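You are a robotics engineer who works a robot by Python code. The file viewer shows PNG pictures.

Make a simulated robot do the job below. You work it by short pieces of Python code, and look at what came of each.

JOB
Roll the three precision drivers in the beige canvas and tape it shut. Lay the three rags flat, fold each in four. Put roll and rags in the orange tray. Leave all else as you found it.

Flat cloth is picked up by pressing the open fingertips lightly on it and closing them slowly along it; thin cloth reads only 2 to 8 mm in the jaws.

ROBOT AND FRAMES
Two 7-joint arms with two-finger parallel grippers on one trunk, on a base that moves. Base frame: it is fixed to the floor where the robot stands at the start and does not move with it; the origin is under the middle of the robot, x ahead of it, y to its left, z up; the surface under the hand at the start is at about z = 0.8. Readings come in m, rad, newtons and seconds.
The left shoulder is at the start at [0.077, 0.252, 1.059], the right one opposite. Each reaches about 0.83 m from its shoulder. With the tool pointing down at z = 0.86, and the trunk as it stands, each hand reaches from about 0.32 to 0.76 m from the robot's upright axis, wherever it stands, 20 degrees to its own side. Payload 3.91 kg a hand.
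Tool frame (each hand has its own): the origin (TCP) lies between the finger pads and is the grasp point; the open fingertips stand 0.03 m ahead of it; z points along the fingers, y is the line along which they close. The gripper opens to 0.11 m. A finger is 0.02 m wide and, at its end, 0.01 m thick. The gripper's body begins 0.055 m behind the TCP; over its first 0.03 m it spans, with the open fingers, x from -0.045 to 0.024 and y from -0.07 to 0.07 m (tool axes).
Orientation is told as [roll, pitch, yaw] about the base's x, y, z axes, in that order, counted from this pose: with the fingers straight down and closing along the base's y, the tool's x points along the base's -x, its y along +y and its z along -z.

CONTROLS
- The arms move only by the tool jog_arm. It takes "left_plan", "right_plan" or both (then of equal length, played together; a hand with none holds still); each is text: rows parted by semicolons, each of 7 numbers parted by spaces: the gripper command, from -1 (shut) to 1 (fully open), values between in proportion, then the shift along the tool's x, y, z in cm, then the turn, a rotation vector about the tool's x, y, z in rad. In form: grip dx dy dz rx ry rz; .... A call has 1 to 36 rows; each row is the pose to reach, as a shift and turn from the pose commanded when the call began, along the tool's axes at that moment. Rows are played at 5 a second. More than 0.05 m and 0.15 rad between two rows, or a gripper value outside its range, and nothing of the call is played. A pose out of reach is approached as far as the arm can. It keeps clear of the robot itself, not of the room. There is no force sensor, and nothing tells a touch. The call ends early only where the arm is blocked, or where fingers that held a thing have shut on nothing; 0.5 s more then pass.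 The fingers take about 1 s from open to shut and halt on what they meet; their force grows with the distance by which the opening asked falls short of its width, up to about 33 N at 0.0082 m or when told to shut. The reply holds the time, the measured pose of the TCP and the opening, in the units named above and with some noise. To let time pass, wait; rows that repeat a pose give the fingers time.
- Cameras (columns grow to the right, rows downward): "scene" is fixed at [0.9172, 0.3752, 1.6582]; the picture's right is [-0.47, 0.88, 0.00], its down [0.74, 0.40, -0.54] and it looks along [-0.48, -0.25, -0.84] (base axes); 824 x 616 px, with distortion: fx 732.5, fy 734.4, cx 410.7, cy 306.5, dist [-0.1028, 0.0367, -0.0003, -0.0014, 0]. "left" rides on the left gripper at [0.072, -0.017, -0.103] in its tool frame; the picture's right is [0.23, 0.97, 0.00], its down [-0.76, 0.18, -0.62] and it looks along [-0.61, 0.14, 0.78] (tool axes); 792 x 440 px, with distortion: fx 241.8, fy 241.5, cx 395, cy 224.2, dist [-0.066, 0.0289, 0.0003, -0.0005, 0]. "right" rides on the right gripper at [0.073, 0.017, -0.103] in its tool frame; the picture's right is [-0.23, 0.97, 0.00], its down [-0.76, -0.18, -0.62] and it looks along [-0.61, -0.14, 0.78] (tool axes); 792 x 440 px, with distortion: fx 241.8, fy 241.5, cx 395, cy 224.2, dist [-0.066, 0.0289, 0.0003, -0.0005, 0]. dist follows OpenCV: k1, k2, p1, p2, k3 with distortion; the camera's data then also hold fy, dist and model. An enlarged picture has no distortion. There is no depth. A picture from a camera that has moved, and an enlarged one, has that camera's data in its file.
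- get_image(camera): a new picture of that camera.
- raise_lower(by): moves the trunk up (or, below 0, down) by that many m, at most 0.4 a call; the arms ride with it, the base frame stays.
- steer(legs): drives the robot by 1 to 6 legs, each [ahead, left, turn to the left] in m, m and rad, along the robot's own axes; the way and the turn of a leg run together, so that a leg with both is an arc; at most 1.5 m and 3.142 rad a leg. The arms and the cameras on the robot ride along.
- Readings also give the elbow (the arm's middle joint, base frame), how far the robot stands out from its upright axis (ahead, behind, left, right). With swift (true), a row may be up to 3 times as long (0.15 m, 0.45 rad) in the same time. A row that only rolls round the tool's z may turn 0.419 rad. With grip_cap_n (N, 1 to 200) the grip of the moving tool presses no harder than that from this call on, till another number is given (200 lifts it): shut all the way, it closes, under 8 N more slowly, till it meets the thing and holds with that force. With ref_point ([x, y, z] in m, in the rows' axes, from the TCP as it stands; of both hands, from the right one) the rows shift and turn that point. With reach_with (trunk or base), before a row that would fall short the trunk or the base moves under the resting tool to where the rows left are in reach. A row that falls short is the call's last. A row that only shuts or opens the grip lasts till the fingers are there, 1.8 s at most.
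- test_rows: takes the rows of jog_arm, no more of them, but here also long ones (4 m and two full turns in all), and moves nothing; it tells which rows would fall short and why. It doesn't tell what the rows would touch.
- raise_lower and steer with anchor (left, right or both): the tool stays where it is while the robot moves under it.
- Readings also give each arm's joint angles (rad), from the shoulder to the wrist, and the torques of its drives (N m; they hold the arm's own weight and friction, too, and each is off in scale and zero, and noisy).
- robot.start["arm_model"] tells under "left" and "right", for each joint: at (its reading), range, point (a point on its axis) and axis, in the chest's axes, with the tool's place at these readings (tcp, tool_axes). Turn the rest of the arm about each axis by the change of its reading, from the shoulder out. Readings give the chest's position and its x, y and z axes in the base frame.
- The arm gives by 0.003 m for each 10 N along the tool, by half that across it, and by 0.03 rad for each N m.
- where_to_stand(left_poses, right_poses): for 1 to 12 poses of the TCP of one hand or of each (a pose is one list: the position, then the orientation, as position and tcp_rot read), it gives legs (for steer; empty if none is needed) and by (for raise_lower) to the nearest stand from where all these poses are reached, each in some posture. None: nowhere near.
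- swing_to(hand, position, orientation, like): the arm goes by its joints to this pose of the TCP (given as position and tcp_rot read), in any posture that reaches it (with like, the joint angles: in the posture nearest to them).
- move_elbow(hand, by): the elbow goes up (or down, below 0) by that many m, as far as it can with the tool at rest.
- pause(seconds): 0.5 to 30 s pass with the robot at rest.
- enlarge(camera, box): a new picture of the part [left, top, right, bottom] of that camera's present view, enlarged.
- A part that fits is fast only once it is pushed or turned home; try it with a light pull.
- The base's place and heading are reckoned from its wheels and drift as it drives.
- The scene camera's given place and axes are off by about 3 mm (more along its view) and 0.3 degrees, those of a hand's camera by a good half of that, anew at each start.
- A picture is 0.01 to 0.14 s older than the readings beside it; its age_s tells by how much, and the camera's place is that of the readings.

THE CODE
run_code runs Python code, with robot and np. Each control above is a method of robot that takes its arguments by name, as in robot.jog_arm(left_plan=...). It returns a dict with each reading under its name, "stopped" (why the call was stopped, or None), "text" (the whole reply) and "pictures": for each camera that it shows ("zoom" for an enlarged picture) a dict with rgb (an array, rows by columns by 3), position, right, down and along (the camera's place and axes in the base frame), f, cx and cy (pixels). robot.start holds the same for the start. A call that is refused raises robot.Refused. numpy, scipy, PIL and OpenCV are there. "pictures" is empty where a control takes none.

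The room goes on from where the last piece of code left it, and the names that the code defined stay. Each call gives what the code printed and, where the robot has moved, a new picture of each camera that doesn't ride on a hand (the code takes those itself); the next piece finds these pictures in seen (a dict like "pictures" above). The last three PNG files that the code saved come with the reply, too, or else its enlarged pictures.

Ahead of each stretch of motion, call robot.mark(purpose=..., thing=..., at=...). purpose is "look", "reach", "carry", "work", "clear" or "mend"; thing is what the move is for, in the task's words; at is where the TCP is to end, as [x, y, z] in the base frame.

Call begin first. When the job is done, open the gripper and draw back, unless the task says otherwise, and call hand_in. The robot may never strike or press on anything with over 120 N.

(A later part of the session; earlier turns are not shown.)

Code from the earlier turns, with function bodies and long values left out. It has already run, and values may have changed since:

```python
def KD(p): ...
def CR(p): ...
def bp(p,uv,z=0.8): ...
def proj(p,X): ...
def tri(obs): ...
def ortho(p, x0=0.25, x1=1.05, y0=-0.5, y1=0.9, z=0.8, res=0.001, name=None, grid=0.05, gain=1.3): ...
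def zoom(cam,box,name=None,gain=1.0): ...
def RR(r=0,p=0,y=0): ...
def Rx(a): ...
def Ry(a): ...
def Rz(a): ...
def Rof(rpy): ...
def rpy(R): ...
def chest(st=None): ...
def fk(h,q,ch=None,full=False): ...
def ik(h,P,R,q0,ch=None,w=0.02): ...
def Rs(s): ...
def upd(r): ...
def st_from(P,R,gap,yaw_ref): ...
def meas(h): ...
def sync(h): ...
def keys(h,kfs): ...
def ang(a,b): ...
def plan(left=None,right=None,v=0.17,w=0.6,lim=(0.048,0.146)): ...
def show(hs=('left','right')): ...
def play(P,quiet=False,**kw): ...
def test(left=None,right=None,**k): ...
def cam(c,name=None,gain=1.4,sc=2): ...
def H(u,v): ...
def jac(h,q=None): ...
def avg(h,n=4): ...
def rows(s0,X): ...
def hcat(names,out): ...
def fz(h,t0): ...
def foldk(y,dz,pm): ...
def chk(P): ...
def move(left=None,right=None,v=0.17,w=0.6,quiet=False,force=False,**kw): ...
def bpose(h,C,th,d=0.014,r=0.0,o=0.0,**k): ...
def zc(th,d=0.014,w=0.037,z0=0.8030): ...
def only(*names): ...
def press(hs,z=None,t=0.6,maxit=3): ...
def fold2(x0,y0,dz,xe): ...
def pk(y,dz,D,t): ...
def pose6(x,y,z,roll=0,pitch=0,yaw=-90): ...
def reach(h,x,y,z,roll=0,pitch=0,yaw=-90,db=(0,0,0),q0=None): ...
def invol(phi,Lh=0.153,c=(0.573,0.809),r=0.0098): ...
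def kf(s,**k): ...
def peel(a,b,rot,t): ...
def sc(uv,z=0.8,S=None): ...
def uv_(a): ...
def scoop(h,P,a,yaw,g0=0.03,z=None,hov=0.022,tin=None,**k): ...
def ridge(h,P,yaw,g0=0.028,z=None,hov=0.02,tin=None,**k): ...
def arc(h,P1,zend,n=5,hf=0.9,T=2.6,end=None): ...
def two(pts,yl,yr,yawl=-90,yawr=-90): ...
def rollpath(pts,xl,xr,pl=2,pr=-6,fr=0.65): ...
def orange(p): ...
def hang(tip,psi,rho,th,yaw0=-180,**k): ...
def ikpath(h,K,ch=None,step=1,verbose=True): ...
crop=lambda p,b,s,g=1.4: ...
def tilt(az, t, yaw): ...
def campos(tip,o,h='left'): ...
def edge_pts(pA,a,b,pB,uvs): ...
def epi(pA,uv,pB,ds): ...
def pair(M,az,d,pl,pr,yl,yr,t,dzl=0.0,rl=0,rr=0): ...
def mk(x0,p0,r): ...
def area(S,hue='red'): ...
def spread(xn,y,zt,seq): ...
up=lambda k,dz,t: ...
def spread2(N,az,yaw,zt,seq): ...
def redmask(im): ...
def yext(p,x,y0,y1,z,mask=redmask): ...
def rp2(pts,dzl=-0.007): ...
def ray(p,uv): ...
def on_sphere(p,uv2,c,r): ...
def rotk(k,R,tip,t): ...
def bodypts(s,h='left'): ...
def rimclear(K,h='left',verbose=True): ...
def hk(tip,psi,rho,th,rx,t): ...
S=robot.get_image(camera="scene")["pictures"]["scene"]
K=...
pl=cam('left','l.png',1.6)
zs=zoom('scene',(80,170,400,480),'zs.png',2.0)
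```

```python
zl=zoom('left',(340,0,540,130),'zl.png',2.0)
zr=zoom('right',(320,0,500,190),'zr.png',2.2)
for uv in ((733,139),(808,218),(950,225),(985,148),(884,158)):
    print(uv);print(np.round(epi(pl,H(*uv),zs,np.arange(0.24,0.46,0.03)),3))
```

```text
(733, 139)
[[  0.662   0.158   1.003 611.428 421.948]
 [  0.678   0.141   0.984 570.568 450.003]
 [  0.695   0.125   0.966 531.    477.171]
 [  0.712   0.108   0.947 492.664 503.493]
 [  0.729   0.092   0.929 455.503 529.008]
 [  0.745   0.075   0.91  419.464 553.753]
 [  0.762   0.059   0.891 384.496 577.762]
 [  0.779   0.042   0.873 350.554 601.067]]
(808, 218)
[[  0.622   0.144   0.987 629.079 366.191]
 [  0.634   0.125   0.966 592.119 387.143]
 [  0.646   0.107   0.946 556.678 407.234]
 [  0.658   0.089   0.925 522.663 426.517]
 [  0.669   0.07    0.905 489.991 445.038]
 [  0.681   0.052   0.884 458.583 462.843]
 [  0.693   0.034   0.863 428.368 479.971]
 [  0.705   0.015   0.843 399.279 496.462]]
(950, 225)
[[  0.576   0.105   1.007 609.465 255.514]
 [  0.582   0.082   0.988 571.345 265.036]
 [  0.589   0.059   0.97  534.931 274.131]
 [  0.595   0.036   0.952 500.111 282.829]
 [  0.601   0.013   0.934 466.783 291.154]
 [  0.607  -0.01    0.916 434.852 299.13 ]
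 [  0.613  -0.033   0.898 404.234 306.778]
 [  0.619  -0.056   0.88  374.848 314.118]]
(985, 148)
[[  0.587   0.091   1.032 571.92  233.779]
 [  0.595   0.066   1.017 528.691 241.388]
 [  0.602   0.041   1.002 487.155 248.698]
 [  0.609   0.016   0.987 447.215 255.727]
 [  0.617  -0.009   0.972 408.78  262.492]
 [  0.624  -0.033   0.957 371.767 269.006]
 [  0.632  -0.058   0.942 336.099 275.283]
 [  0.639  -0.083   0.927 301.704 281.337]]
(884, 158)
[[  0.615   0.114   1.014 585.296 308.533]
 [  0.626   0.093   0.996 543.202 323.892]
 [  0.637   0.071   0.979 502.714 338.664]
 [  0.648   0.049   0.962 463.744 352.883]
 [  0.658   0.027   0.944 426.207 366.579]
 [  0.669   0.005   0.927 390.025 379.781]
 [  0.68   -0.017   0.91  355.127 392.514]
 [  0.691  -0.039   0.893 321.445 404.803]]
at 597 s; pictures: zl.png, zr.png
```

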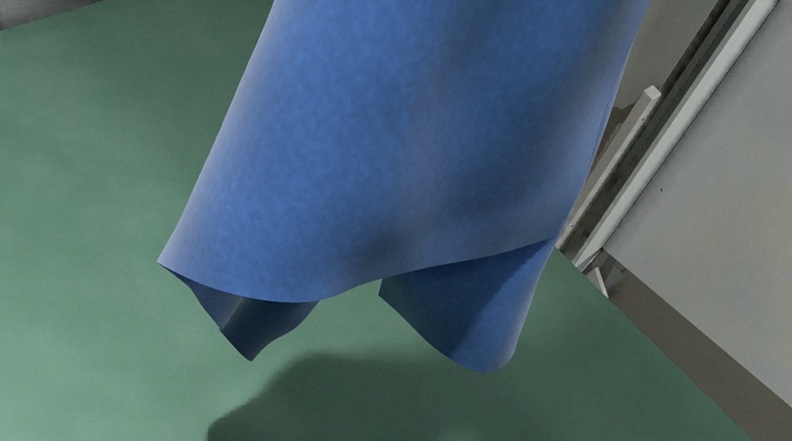

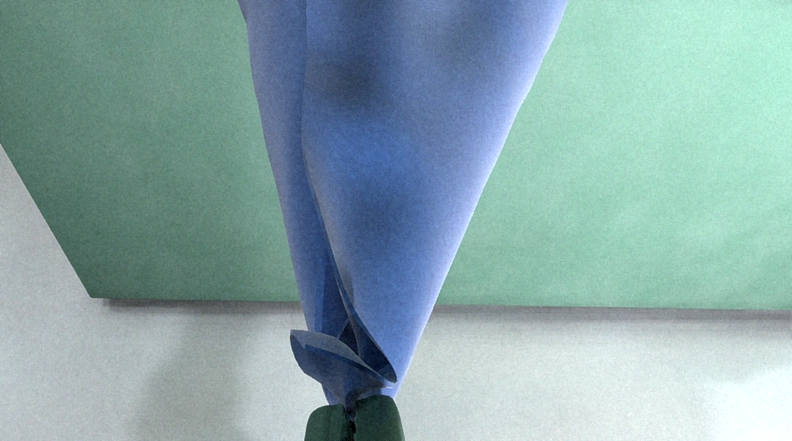

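```python
KRr=[dict(tip=[0.69,0.0,1.22],t=1.9,**tilt(0,26,-35)),dict(tip=[0.72,-0.03,1.22],t=1.9,**tilt(0,26,-85))]
KL=[dict(tip=[0.565,0.20,1.01],t=1.9,**tilt(-48,64,-138)),dict(tip=[0.60,0.14,0.985],t=1.9,g=0.04,**tilt(-45,72,-45))]
print(KL)
print(chk(plan(KL,KRr)));ikpath('left',KL,step=4);ikpath('right',KRr,step=6)
X=plan(KL,KRr)['left'];print(len(X),np.round([bodypts(s)[:,2].min() for s in X],3))
```

```text
[{'tip': [0.565, 0.2, 1.01], 't': 1.9, 'roll': np.float64(-41.90782063539081), 'pitch': np.float64(-53.911508564945045), 'yaw': np.float64(-115.95962041382938)}, {'tip': [0.6, 0.14, 0.985], 't': 1.9, 'g': 0.04, 'roll': np.float64(-42.26019526990766), 'pitch': np.float64(-65.32094261067616), 'yaw': np.float64(-17.172037850513842)}]
left hand would fall short: row 27 (row 27: joint 1, 7 at its end (1 is at the shoulder); short by 0.002 m and 0.995 rad; another posture of the arm reaches the last pose; with reach_with the robot looks for a place from which the rows are in reach)
0 [   0.54    0.24    1.04  -40.51  -45.81 -210.27] [ 2.22  1.   -1.38  2.31  1.26 -0.84 -2.49] 0.0 0.0
4 [   0.54    0.24    1.03  -40.93  -47.55 -188.03] [ 2.17  0.99 -1.33  2.32  1.21 -0.85 -2.1 ] 0.0 0.0
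8 [   0.55    0.23    1.03  -41.46  -50.22 -156.28] [ 2.07  0.97 -1.26  2.34  1.12 -0.87 -1.54] 0.0 0.0
12 [   0.55    0.22    1.02  -41.85  -53.19 -123.38] [ 1.95  0.93 -1.16  2.35  1.02 -0.91 -0.98] 0.0 0.0
16 [  0.55   0.21   1.02 -42.03 -56.47 -91.75] [ 1.81  0.86 -1.06  2.35  0.91 -0.96 -0.46] 0.0 0.0
20 [  0.56   0.19   1.01 -42.16 -60.53 -56.48] [ 1.64  0.72 -0.93  2.32  0.77 -1.04  0.05] 0.0 0.0
24 [  0.57   0.17   1.   -42.24 -63.99 -27.8 ] [ 1.49  0.58 -0.84  2.27  0.66 -1.09  0.42] 0.0 0.0
0 [  0.65   0.03   1.25   0.   -28.    15.  ] [ 2.8   0.28 -1.49  1.14 -1.47  1.76 -2.53] 0.0 0.0
6 [  0.66   0.01   1.25   0.   -26.56 -12.6 ] [ 2.79  0.27 -1.51  1.05 -1.46  1.76 -2.13] 0.0 0.0
12 [  0.68  -0.01   1.25   0.   -26.   -46.28] [ 2.79  0.26 -1.54  0.94 -1.47  1.75 -1.64] 0.0 0.0
18 [  0.7   -0.03   1.25   0.   -26.   -80.12] [ 2.78  0.25 -1.56  0.83 -1.48  1.73 -1.15] 0.0 0.0
28 [1.01  1.008 1.005 1.001 0.997 0.993 0.989 0.985 0.982 0.979 0.977 0.975 0.974 0.974 0.972 0.97  0.969 0.968 0.968 0.969 0.97  0.971 0.969 0.965
 0.962 0.96  0.958 0.958]
at 597 s; pictures: scene
```

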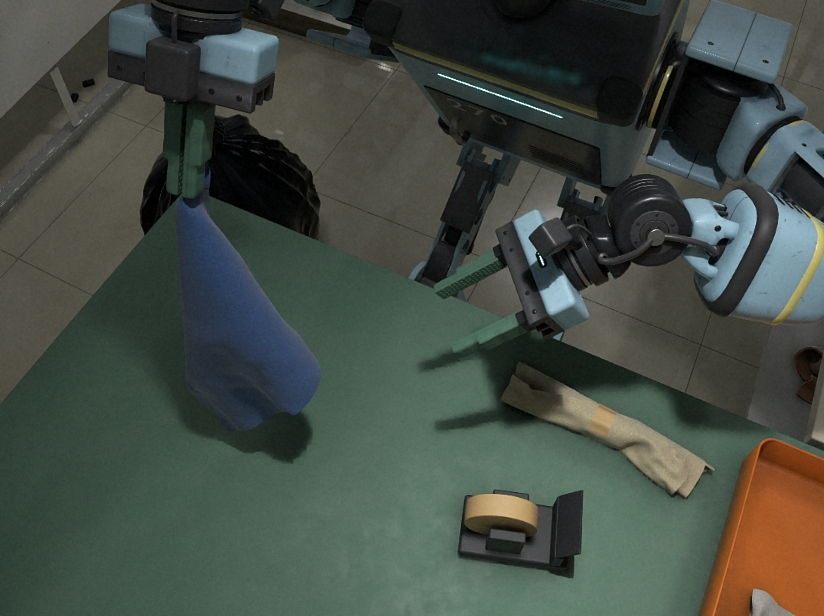

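```python
KRr=[dict(tip=[0.70,-0.015,1.19],t=2.8,**tilt(0,26,-80))]
robot.mark(purpose="work",thing="blue rag, turn its next corner toward the left hand",at=[0.687,-0.015,1.217])
move(right=KRr)
pl=cam('left','l.png',1.6)
zl=zoom('left',(320,0,520,150),'zl.png',2.0)
zs=zoom('scene',(40,190,360,500),'zs.png',2.0)
```

```text
rows 16 t 601.0
right meas [  0.687   -0.0163   1.2168   0.105  -25.984  -80.2018   0.0019] 
   err mm [ 0.2 -1.3 -0.2] deg [ 0.1  0.  -0.2] q [2.766, 0.332, -1.566, 1.059, -1.461, 1.7, -1.004] tau [18.19, 0.13, 5.8, -2.83, -0.21, -0.3, -0.05]
at 602 s; pictures: scene, l.png, zl.png, zs.png
```

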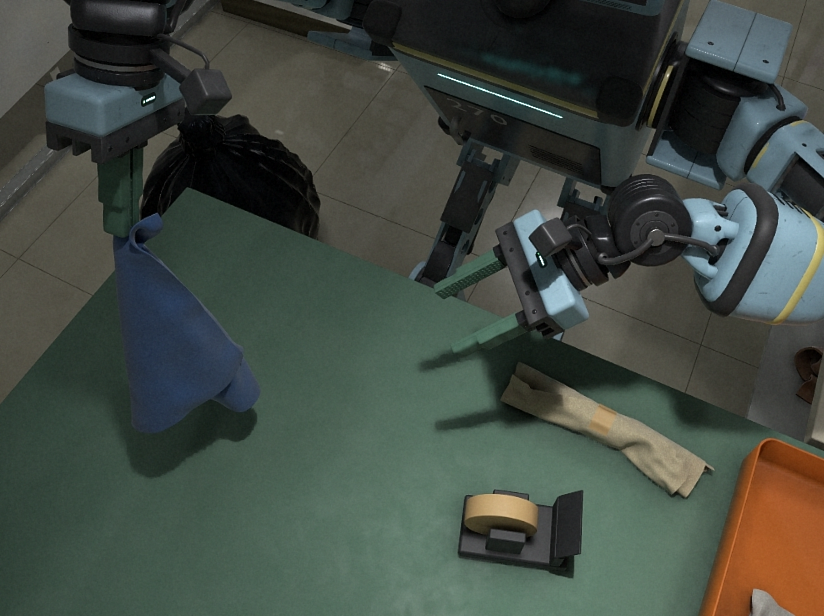

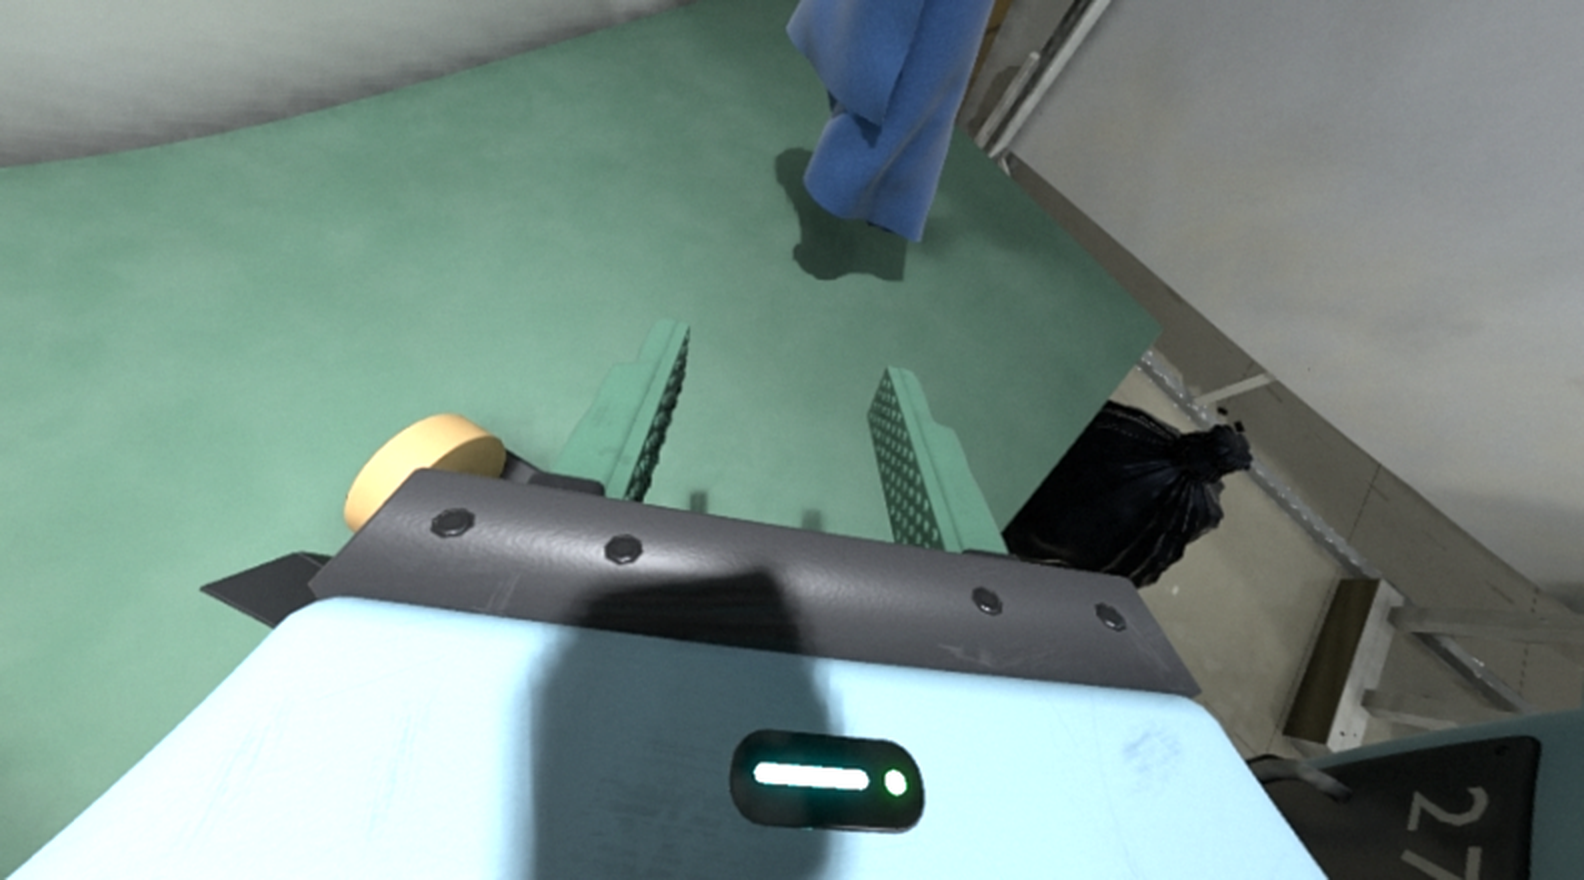

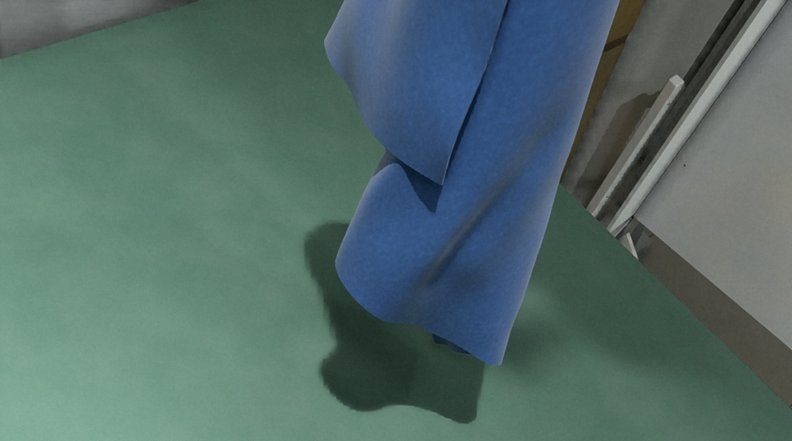

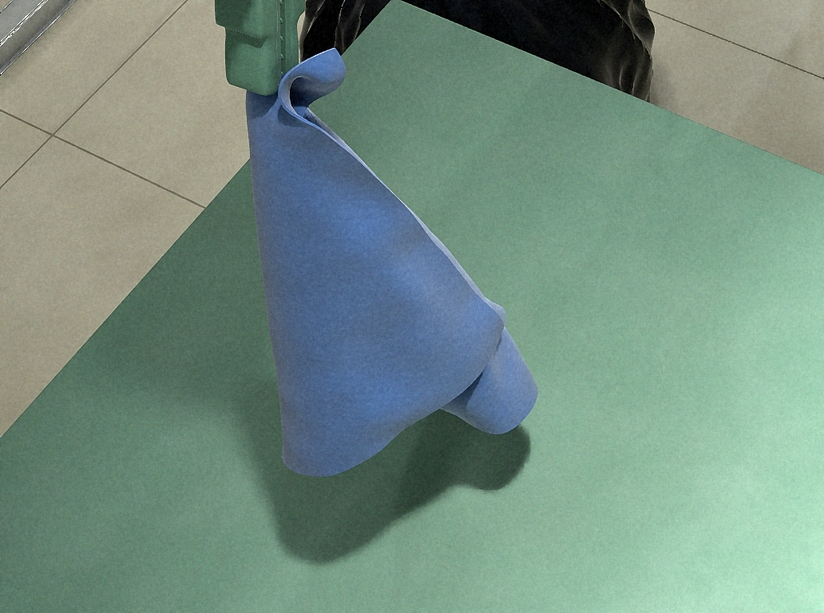

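```python
for uv in ((443,184),(385,148),(326,42),(487,65),(507,3),(434,211),(502,366),(337,265),(397,163)):
    print(uv);print(np.round(epi(zl,uv,zs,np.arange(0.27,0.46,0.03)),3))
zl2=zoom('left',(400,20,475,95),'zl.png',2.4)
zs2=zoom('scene',(180,310,290,420),'zs.png',2.4)
```

```text
(443, 184)
[[  0.638   0.092   1.005 607.78  292.484]
 [  0.65    0.07    0.989 565.354 308.267]
 [  0.663   0.048   0.973 524.391 323.505]
 [  0.675   0.026   0.956 484.817 338.227]
 [  0.687   0.004   0.94  446.561 352.459]
 [  0.699  -0.018   0.924 409.559 366.224]
 [  0.712  -0.04    0.907 373.75  379.545]]
(385, 148)
[[  0.657   0.103   1.007 604.164 326.167]
 [  0.671   0.082   0.991 560.571 345.404]
 [  0.686   0.061   0.975 518.344 364.039]
 [  0.7     0.04    0.959 477.421 382.098]
 [  0.714   0.019   0.943 437.743 399.608]
 [  0.729  -0.002   0.927 399.252 416.594]
 [  0.743  -0.023   0.911 361.897 433.078]]
(326, 42)
[[  0.683   0.111   1.023 585.105 357.111]
 [  0.7     0.091   1.009 537.767 380.198]
 [  0.718   0.071   0.995 491.578 402.724]
 [  0.735   0.051   0.981 446.497 424.709]
 [  0.752   0.031   0.966 402.485 446.174]
 [  0.769   0.011   0.952 359.503 467.136]
 [  0.787  -0.009   0.938 317.517 487.612]]
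(487, 65)
[[  0.647   0.08    1.032 571.216 269.129]
 [  0.66    0.056   1.019 523.828 283.252]
 [  0.673   0.033   1.005 477.808 296.968]
 [  0.686   0.009   0.992 433.096 310.293]
 [  0.7    -0.014   0.979 389.639 323.245]
 [  0.713  -0.038   0.966 347.383 335.839]
 [  0.726  -0.061   0.952 306.279 348.089]]
(507, 3)
[[  0.651   0.075   1.045 555.949 259.023]
 [  0.664   0.051   1.033 506.275 272.413]
 [  0.678   0.027   1.021 457.893 285.455]
 [  0.692   0.003   1.009 410.753 298.162]
 [  0.705  -0.02    0.997 364.808 310.548]
 [  0.719  -0.044   0.985 320.012 322.623]
 [  0.733  -0.068   0.973 276.324 334.4  ]]
(434, 211)
[[  0.635   0.096   0.999 617.391 297.306]
 [  0.647   0.074   0.982 576.192 313.395]
 [  0.659   0.052   0.965 536.466 328.909]
 [  0.671   0.031   0.948 498.138 343.877]
 [  0.683   0.009   0.931 461.135 358.327]
 [  0.695  -0.012   0.914 425.388 372.287]
 [  0.707  -0.034   0.897 390.836 385.781]]
(502, 366)
[[  0.586   0.095   0.975 668.524 251.043]
 [  0.592   0.073   0.955 634.136 262.225]
 [  0.599   0.051   0.936 601.299 272.902]
 [  0.605   0.03    0.916 569.911 283.108]
 [  0.612   0.008   0.896 539.877 292.874]
 [  0.618  -0.014   0.877 511.112 302.228]
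 [  0.625  -0.036   0.857 483.536 311.194]]
(337, 265)
[[  0.648   0.122   0.978 650.799 354.22 ]
 [  0.661   0.103   0.959 612.881 375.344]
 [  0.675   0.085   0.94  576.358 395.69 ]
 [  0.688   0.066   0.92  541.156 415.301]
 [  0.702   0.047   0.901 507.204 434.215]
 [  0.715   0.029   0.882 474.436 452.47 ]
 [  0.728   0.01    0.862 442.791 470.098]]
(397, 163)
[[  0.652   0.101   1.005 606.96  319.285]
 [  0.666   0.08    0.989 563.915 337.756]
 [  0.68    0.059   0.973 522.265 355.629]
 [  0.693   0.038   0.956 481.945 372.931]
 [  0.707   0.016   0.94  442.892 389.69 ]
 [  0.721  -0.005   0.924 405.046 405.93 ]
 [  0.735  -0.026   0.907 368.353 421.676]]
at 602 s; pictures: zl.png, zs.png
```

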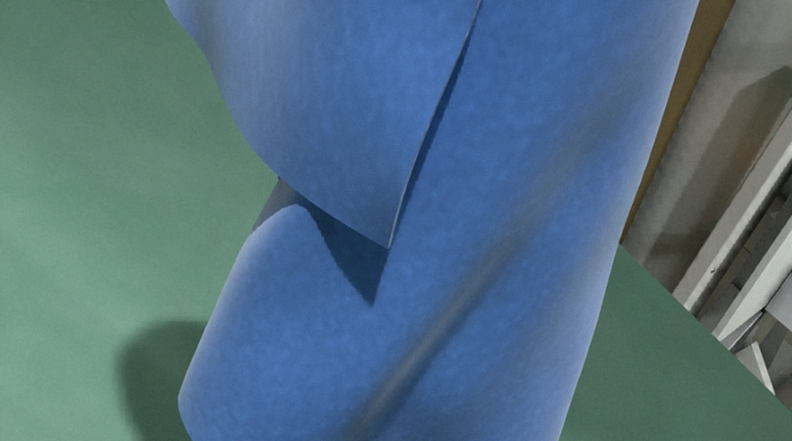

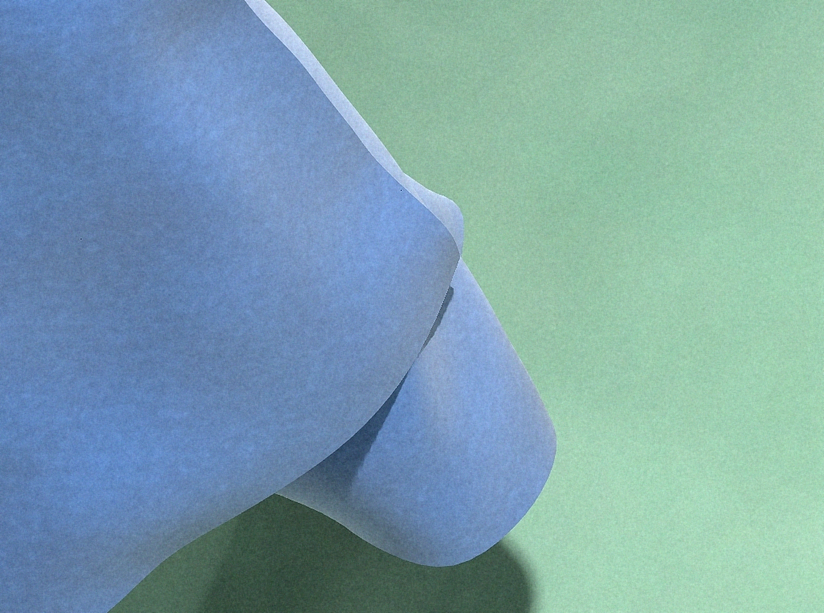

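```python
K1=[dict(tip=[0.775,0.06,1.15],t=1.2,**tilt(10,30,-50)),dict(tip=[0.73,0.048,1.09],t=.6,**tilt(12,30,-46)),dict(tip=[0.625,0.015,0.985],t=1.0,**tilt(15,28,-45))]
K2=[dict(tip=[0.54,-0.025,0.90],t=.8,**tilt(20,24,-40)),dict(tip=[0.48,-0.08,0.84],t=.8,**tilt(25,18,-30))]
print(chk(plan(None,K1+K2)))
```

```text
every row is in reach
at 602 s; pictures: scene
```

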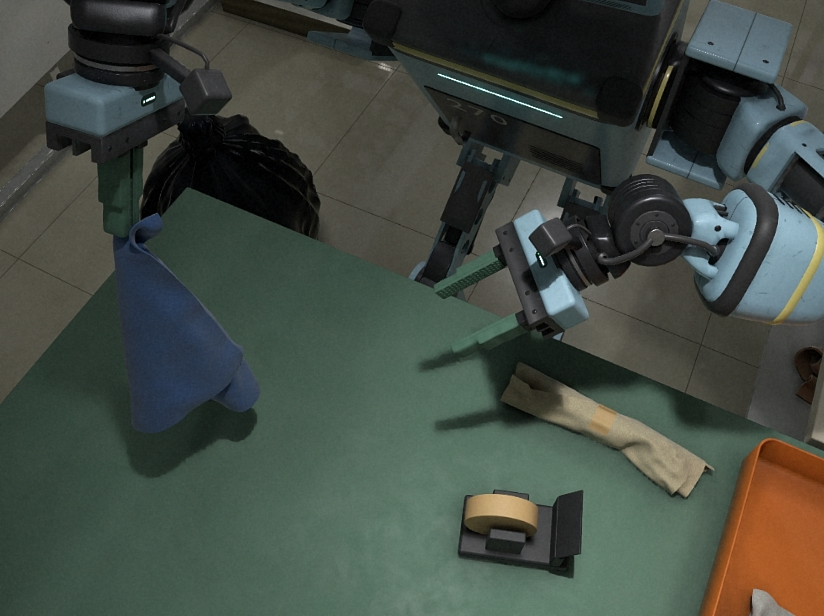

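```python
robot.mark(purpose="work",thing="blue rag, lay it out so its next corner comes free",at=[0.475,-0.085,0.868])
move(right=K1)
pl=cam('left','l.png',1.6)
zl=zoom('left',(280,0,520,180),'zl.png',2.0)
zs=zoom('scene',(100,250,380,530),'zs.png',2.0)
```

```text
rows 14 t 605.3
right meas [  0.6101   0.0112   1.0111   6.8787 -27.3367 -47.0824   0.0019] 
   err mm [-1.3 -0.2 -0.4] deg [-0.1 -0.2 -0.4] q [2.519, 0.644, -1.639, 1.909, -1.658, 1.361, -1.052] tau [15.92, -1.66, 8.23, -3.26, -0.2, -0.09, -0.15]
at 606 s; pictures: scene, l.png, zl.png, zs.png
```

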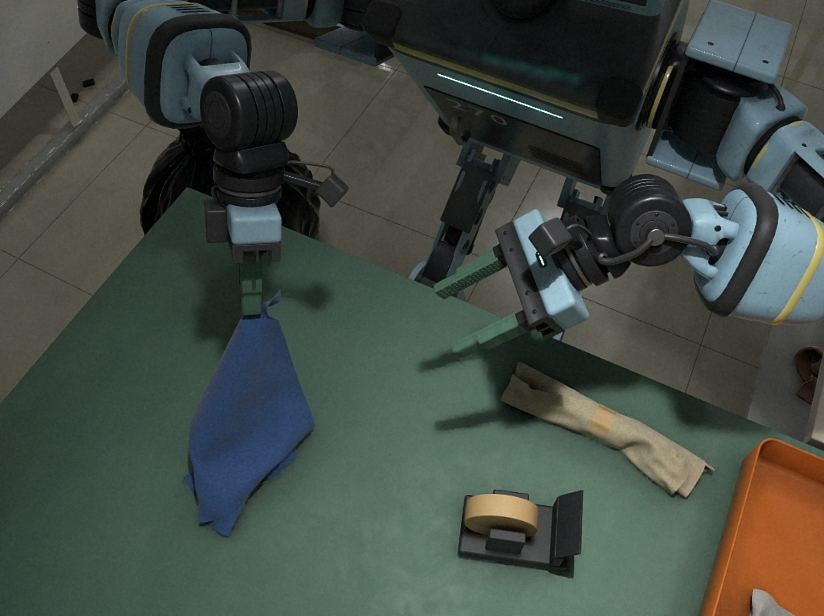

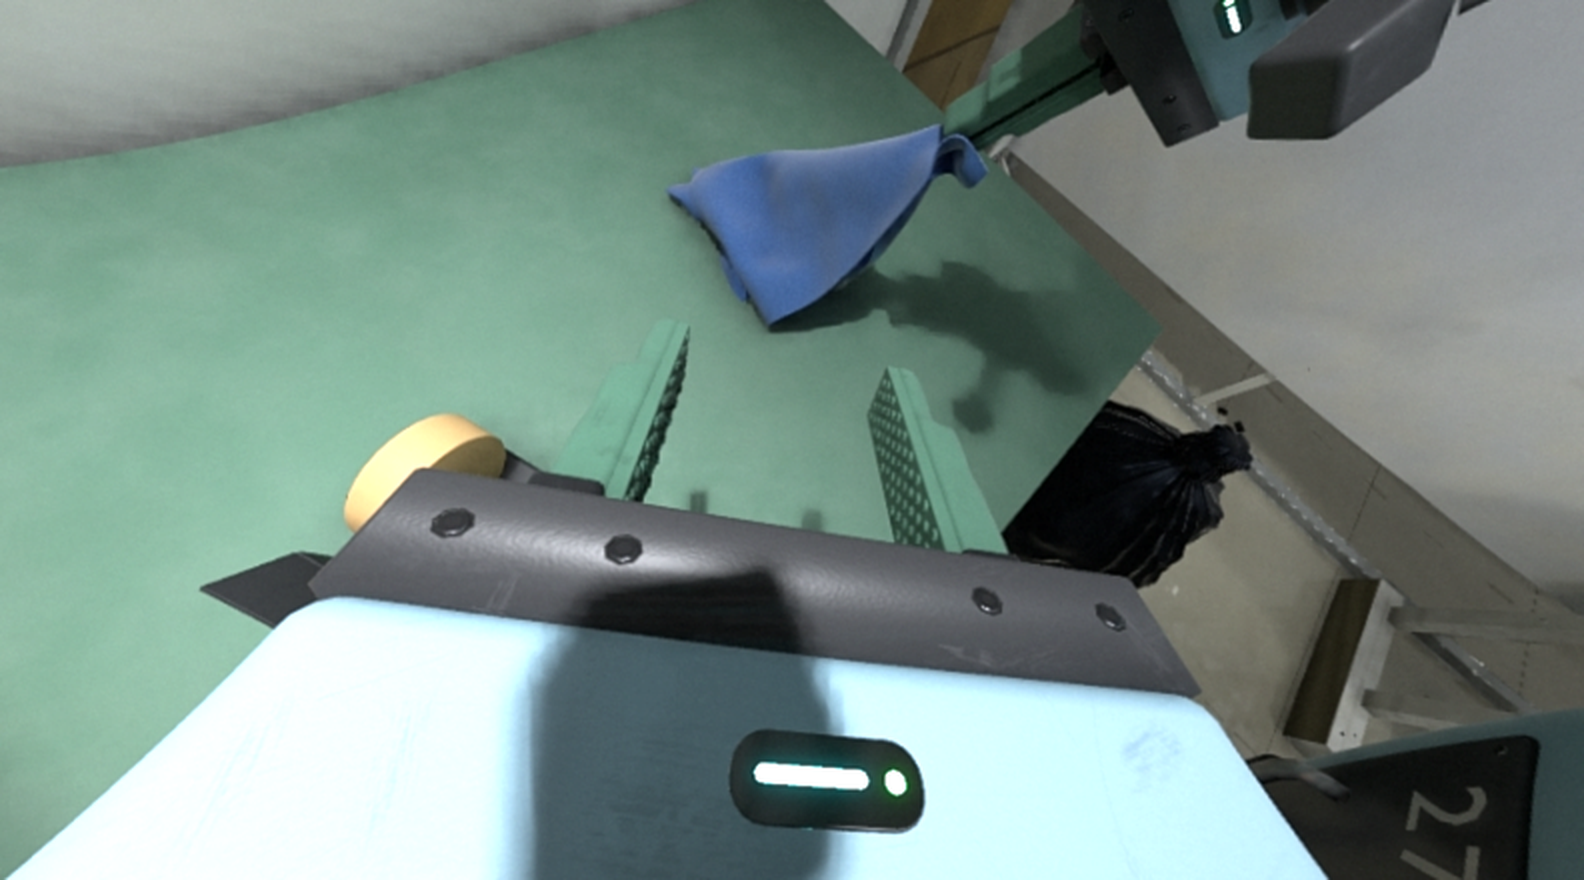

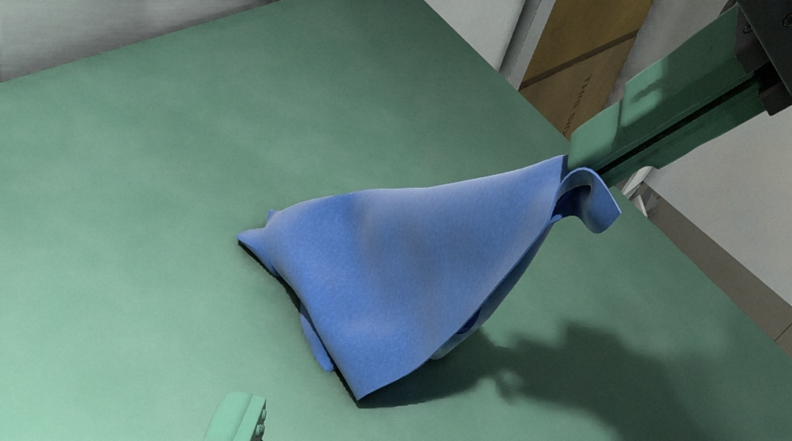

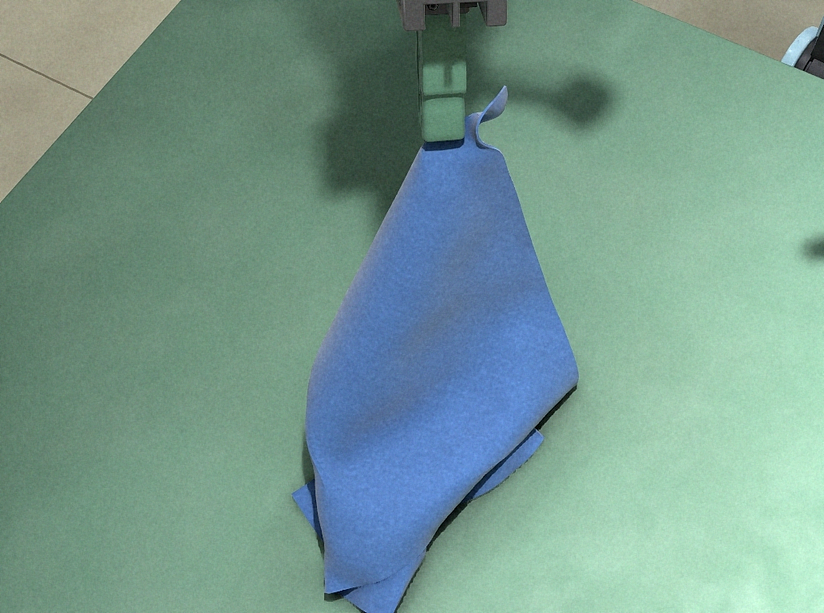

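```python
K2=[dict(tip=[0.545,0.003,0.905],t=1.2,**tilt(15,22,-24)),dict(tip=[0.48,-0.015,0.845],t=1.4,**tilt(15,14,0))]
KL=[dict(tip=[0.61,0.19,0.98],t=1.2,**tilt(-45,32,-175)),dict(tip=[0.675,0.115,0.90],t=1.4,g=0.044,**tilt(-30,8,-120))]
P=plan(KL,K2);print(chk(P),len(P['left']))
print(np.round([np.linalg.norm(bodypts(a)[:,None]-bodypts(b)[None],axis=2).min() for a,b in zip(P['left'],P['right'])],3))
print(np.round([bodypts(s)[:,2].min() for s in P['left']],3));print(np.round([bodypts(s)[:,1].max() for s in P['left']],3))
```

```text
every row is in reach 19
[0.154 0.142 0.128 0.114 0.105 0.103 0.102 0.101 0.098 0.097 0.093 0.094 0.105 0.115 0.118 0.116 0.112 0.109 0.108]
[1.01  1.006 1.    0.993 0.986 0.978 0.972 0.966 0.96  0.955 0.948 0.94  0.932 0.924 0.916 0.909 0.903 0.898 0.896]
[0.374 0.371 0.366 0.359 0.349 0.339 0.326 0.318 0.31  0.301 0.289 0.275 0.259 0.243 0.226 0.213 0.205 0.199 0.195]
at 606 s; pictures: scene
```

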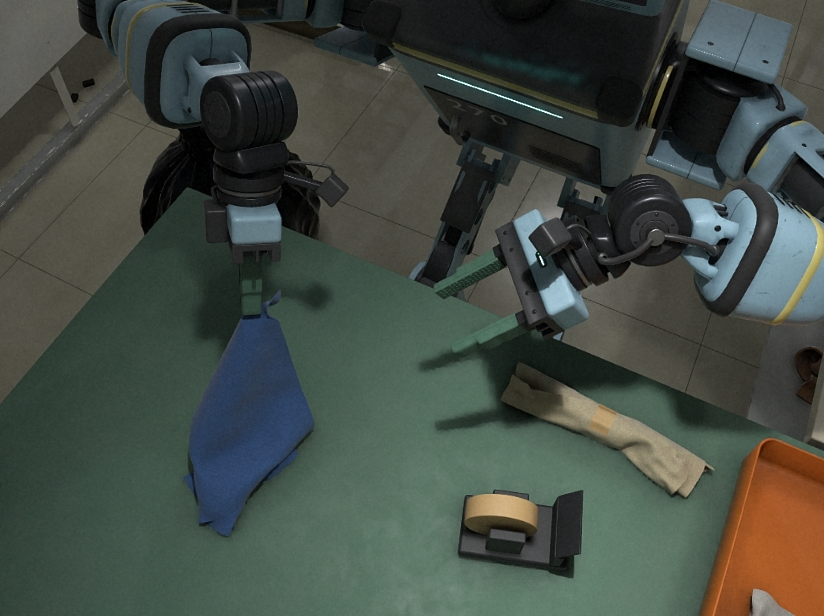

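```python
robot.mark(purpose="reach",thing="blue rag's second corner",at=[0.67,0.117,0.93])
move(left=KL,right=K2)
pl=cam('left','l.png',1.6)
ortho(pl,0.45,0.90,-0.15,0.25,0.802,0.0005,'o.png',gain=1.8);
zs=zoom('scene',(150,280,430,560),'zs.png',2.0)
```

```text
rows 18 t 610.1
left meas [   0.6712    0.116     0.9293   -4.2236   -6.8967 -119.7066    0.0446] 
   err mm [-0.2 -1.1 -0.4] deg [-0.2  0.   0.1] q [2.288, 0.075, -1.592, 1.119, 1.635, -1.501, -1.047] tau [14.78, 1.23, 8.4, -1.53, -0.09, 0.08, 0.1]
right meas [  0.4728  -0.017    0.8741   3.7522 -13.219   -0.615    0.0019] 
   err mm [-0.2 -0.1 -0. ] deg [ 0.2  0.3 -0.2] q [2.398, 0.778, -1.813, 2.346, -1.721, 1.332, -1.552] tau [13.23, -1.5, 7.21, -1.57, -0.11, 0.1, -0.08]
at 610 s; pictures: scene, l.png, o.png, zs.png
```

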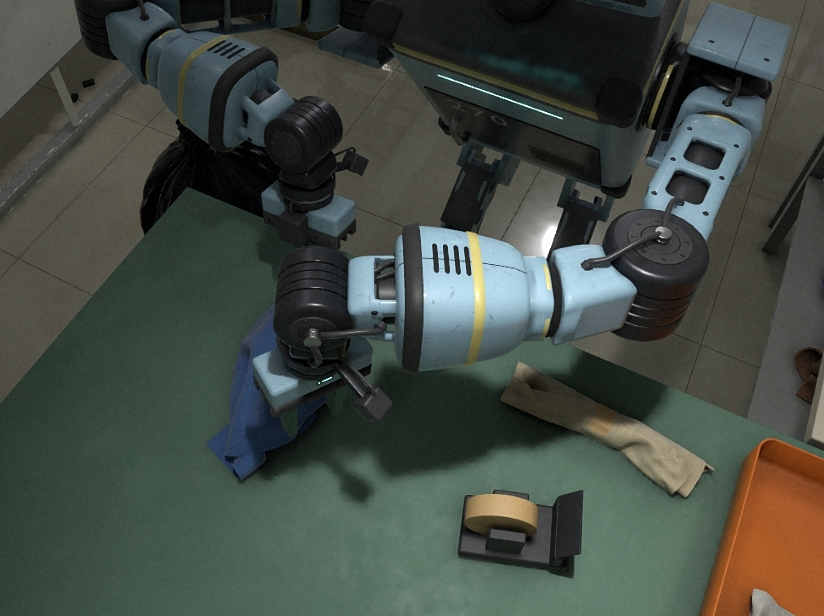

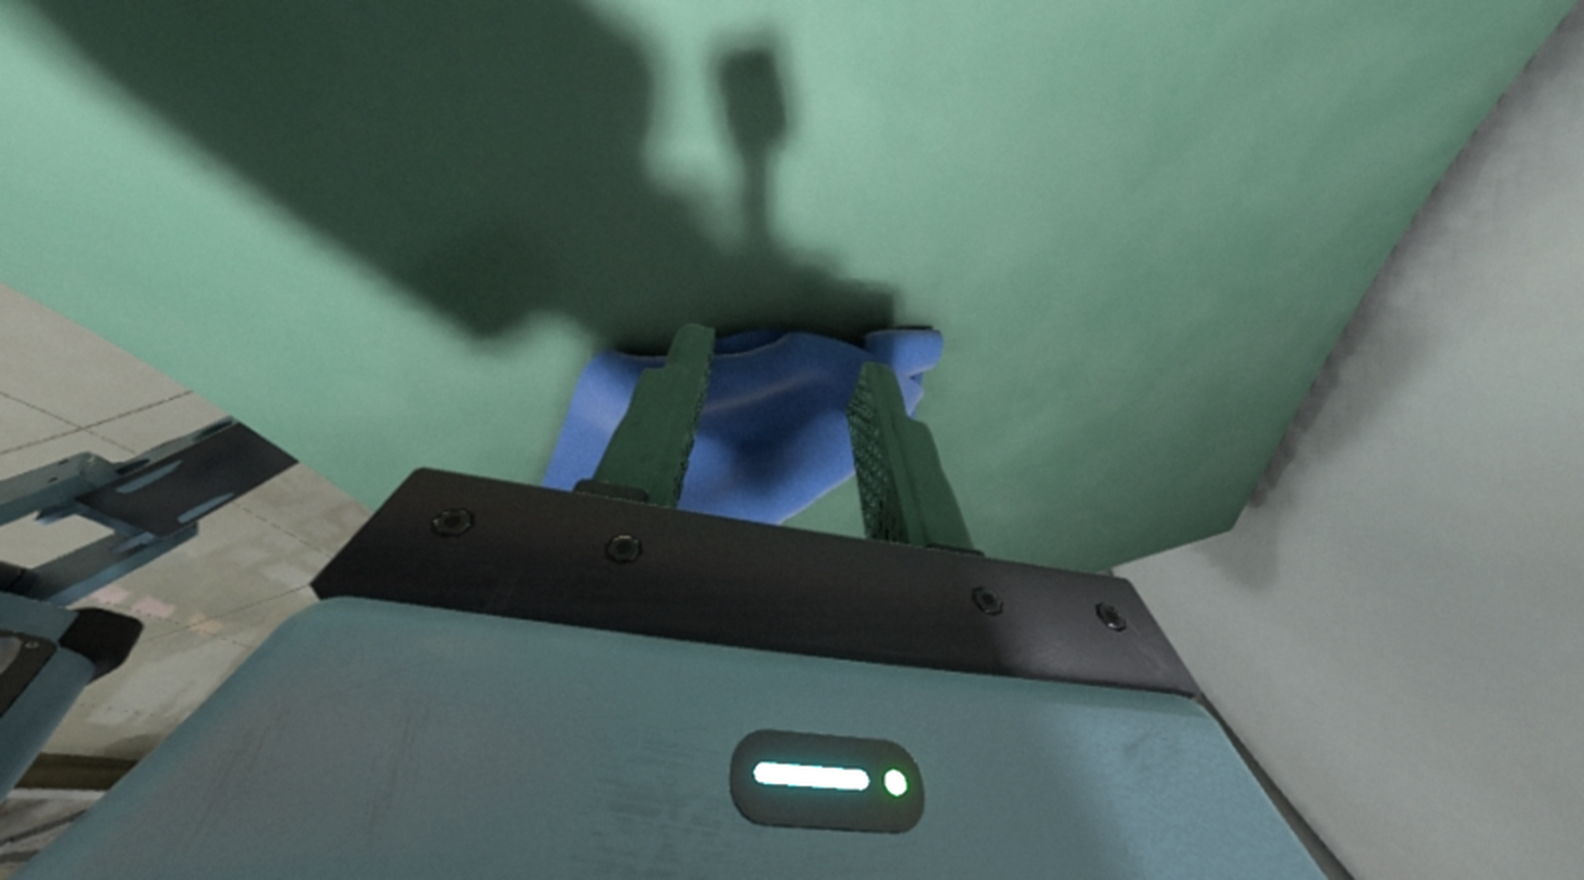

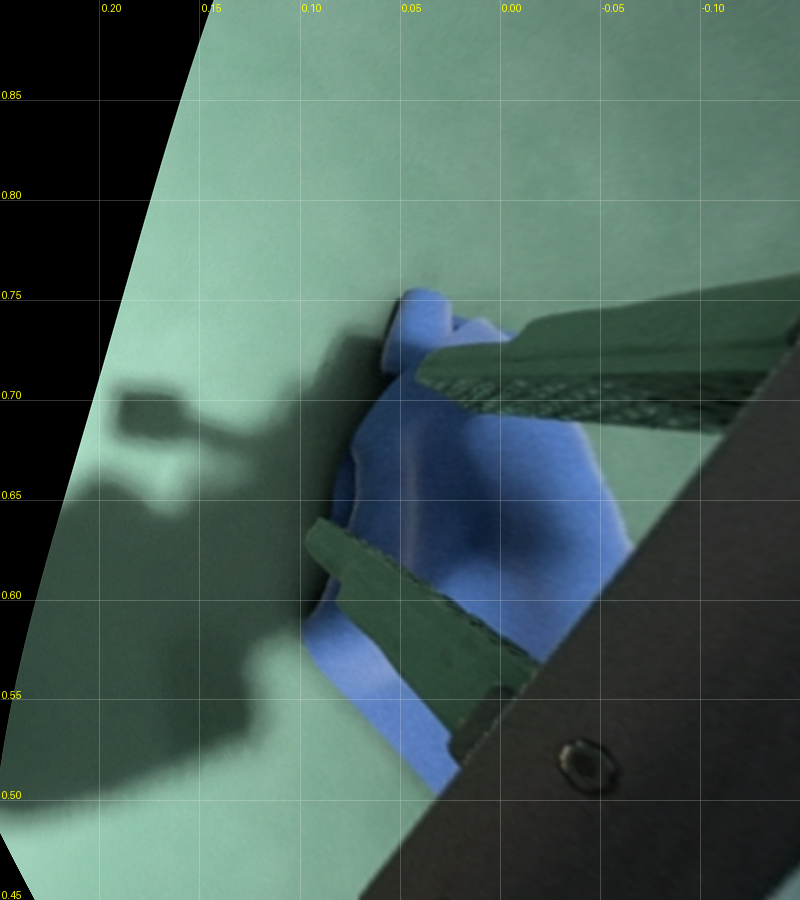

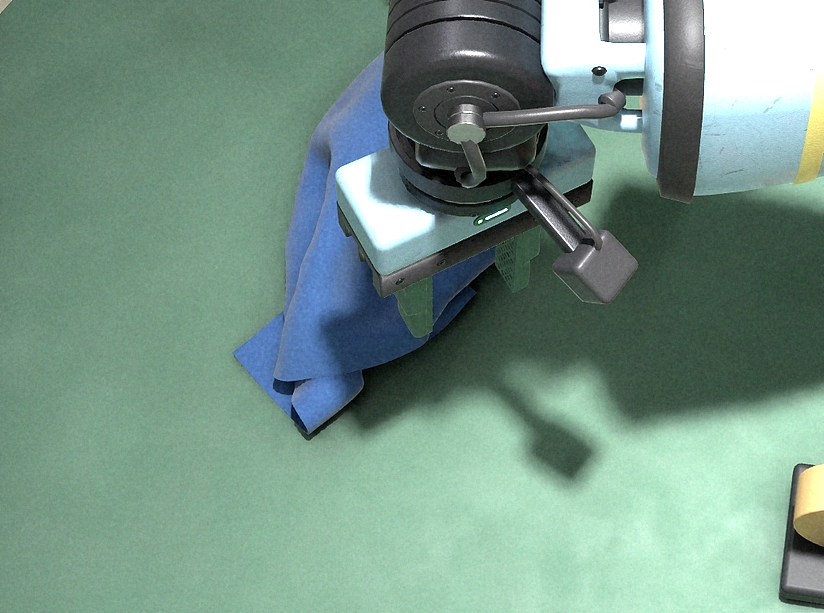

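```python
zl=zoom('left',(255,140,415,260),'zl.png',2.6)
pr=cam('right','r.png',1.8)
zr=zoom('right',(330,60,560,250),'zr.png',2.2)
```

```text
at 610 s; pictures: zl.png, r.png, zr.png
```

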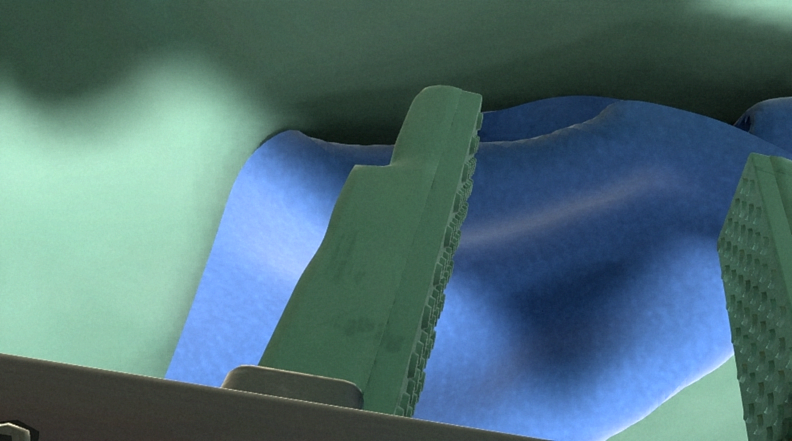

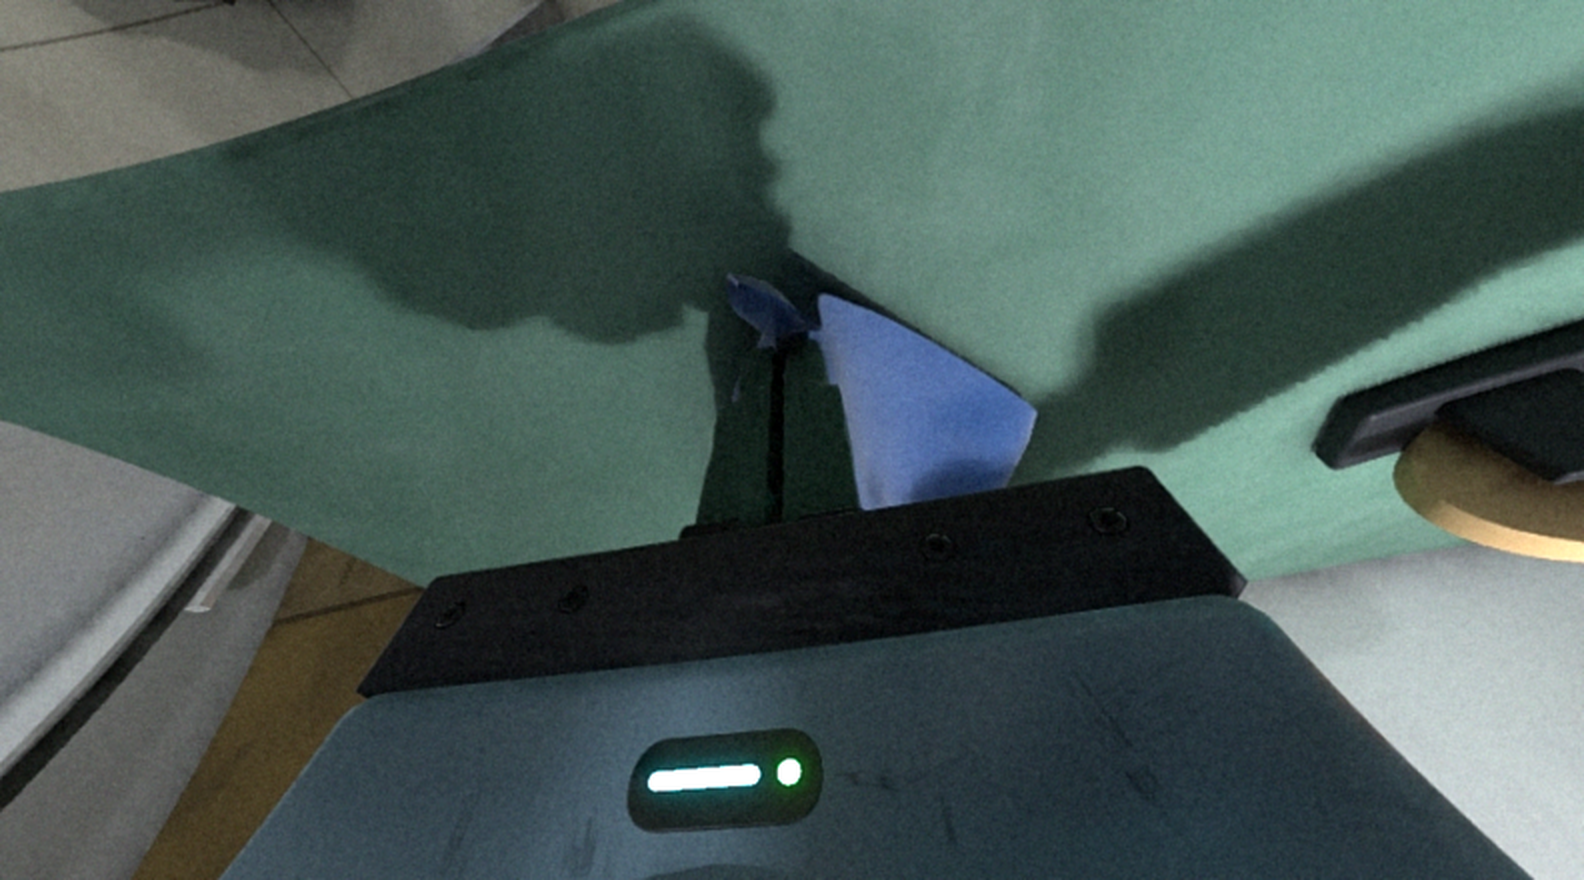

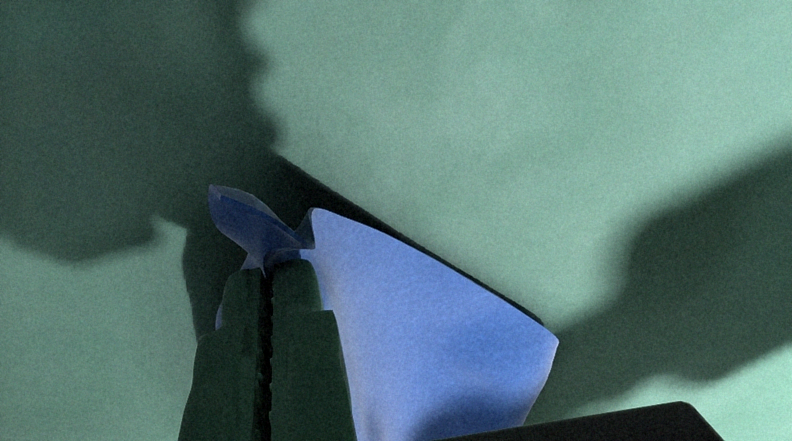

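```python
zs2=zoom('scene',(195,400,300,490),'zs.png',2.2)
for uv in ((235,355),(308,435),(275,380),(363,375),(283,313),(475,292)): print(uv,np.round(bp(zs,uv,0.802),3),np.round(bp(zs,uv,0.82),3))
zl=zoom('left',(400,140,500,230),'zl.png',2.2)
```

```text
(235, 355) [ 0.732 -0.013  0.802] [ 0.736 -0.005  0.82 ]
(308, 435) [0.752 0.052 0.802] [0.755 0.059 0.82 ]
(275, 380) [0.734 0.017 0.802] [0.738 0.024 0.82 ]
(363, 375) [0.708 0.059 0.802] [0.712 0.066 0.82 ]
(283, 313) [ 0.698 -0.004  0.802] [0.703 0.004 0.82 ]
(475, 292) [0.634 0.088 0.802] [0.64  0.094 0.82 ]
at 610 s; pictures: zs.png, zl.png
```

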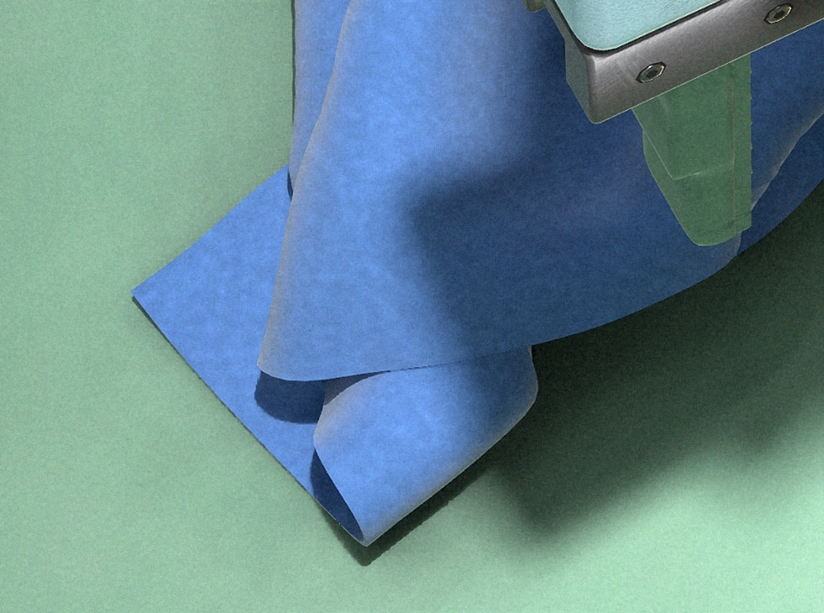

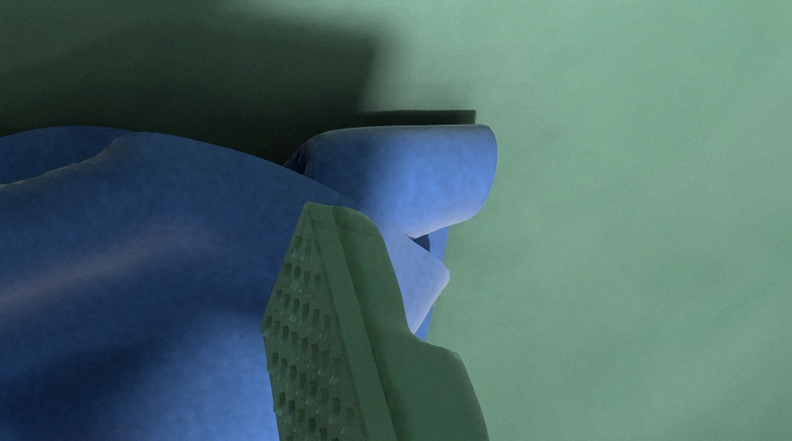

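```python
KL=[dict(tip=[0.64,0.20,0.945],t=1.0,**tilt(-70,18,-100)),dict(tip=[0.60,0.25,0.96],t=1.4,**tilt(-80,28,-80))]
K1=[dict(tip=[0.55,0.0,0.95],t=1.0,**tilt(10,20,-25)),dict(tip=[0.69,0.05,1.11],t=1.4,**tilt(10,26,-72))]
P=plan(KL,K1);print(chk(P),len(P['left']))
print(np.round([np.linalg.norm(bodypts(a)[:,None]-bodypts(b)[None],axis=2).min() for a,b in zip(P['left'],P['right'])],3))
print(np.round([bodypts(s)[:,2].min() for s in P['left']],3))
```

```text
every row is in reach 14
[0.108 0.106 0.109 0.119 0.127 0.127 0.131 0.14  0.154 0.172 0.189 0.194 0.2   0.204]
[0.896 0.903 0.912 0.923 0.932 0.937 0.941 0.944 0.947 0.949 0.952 0.953 0.955 0.955]
at 610 s; pictures: scene
```

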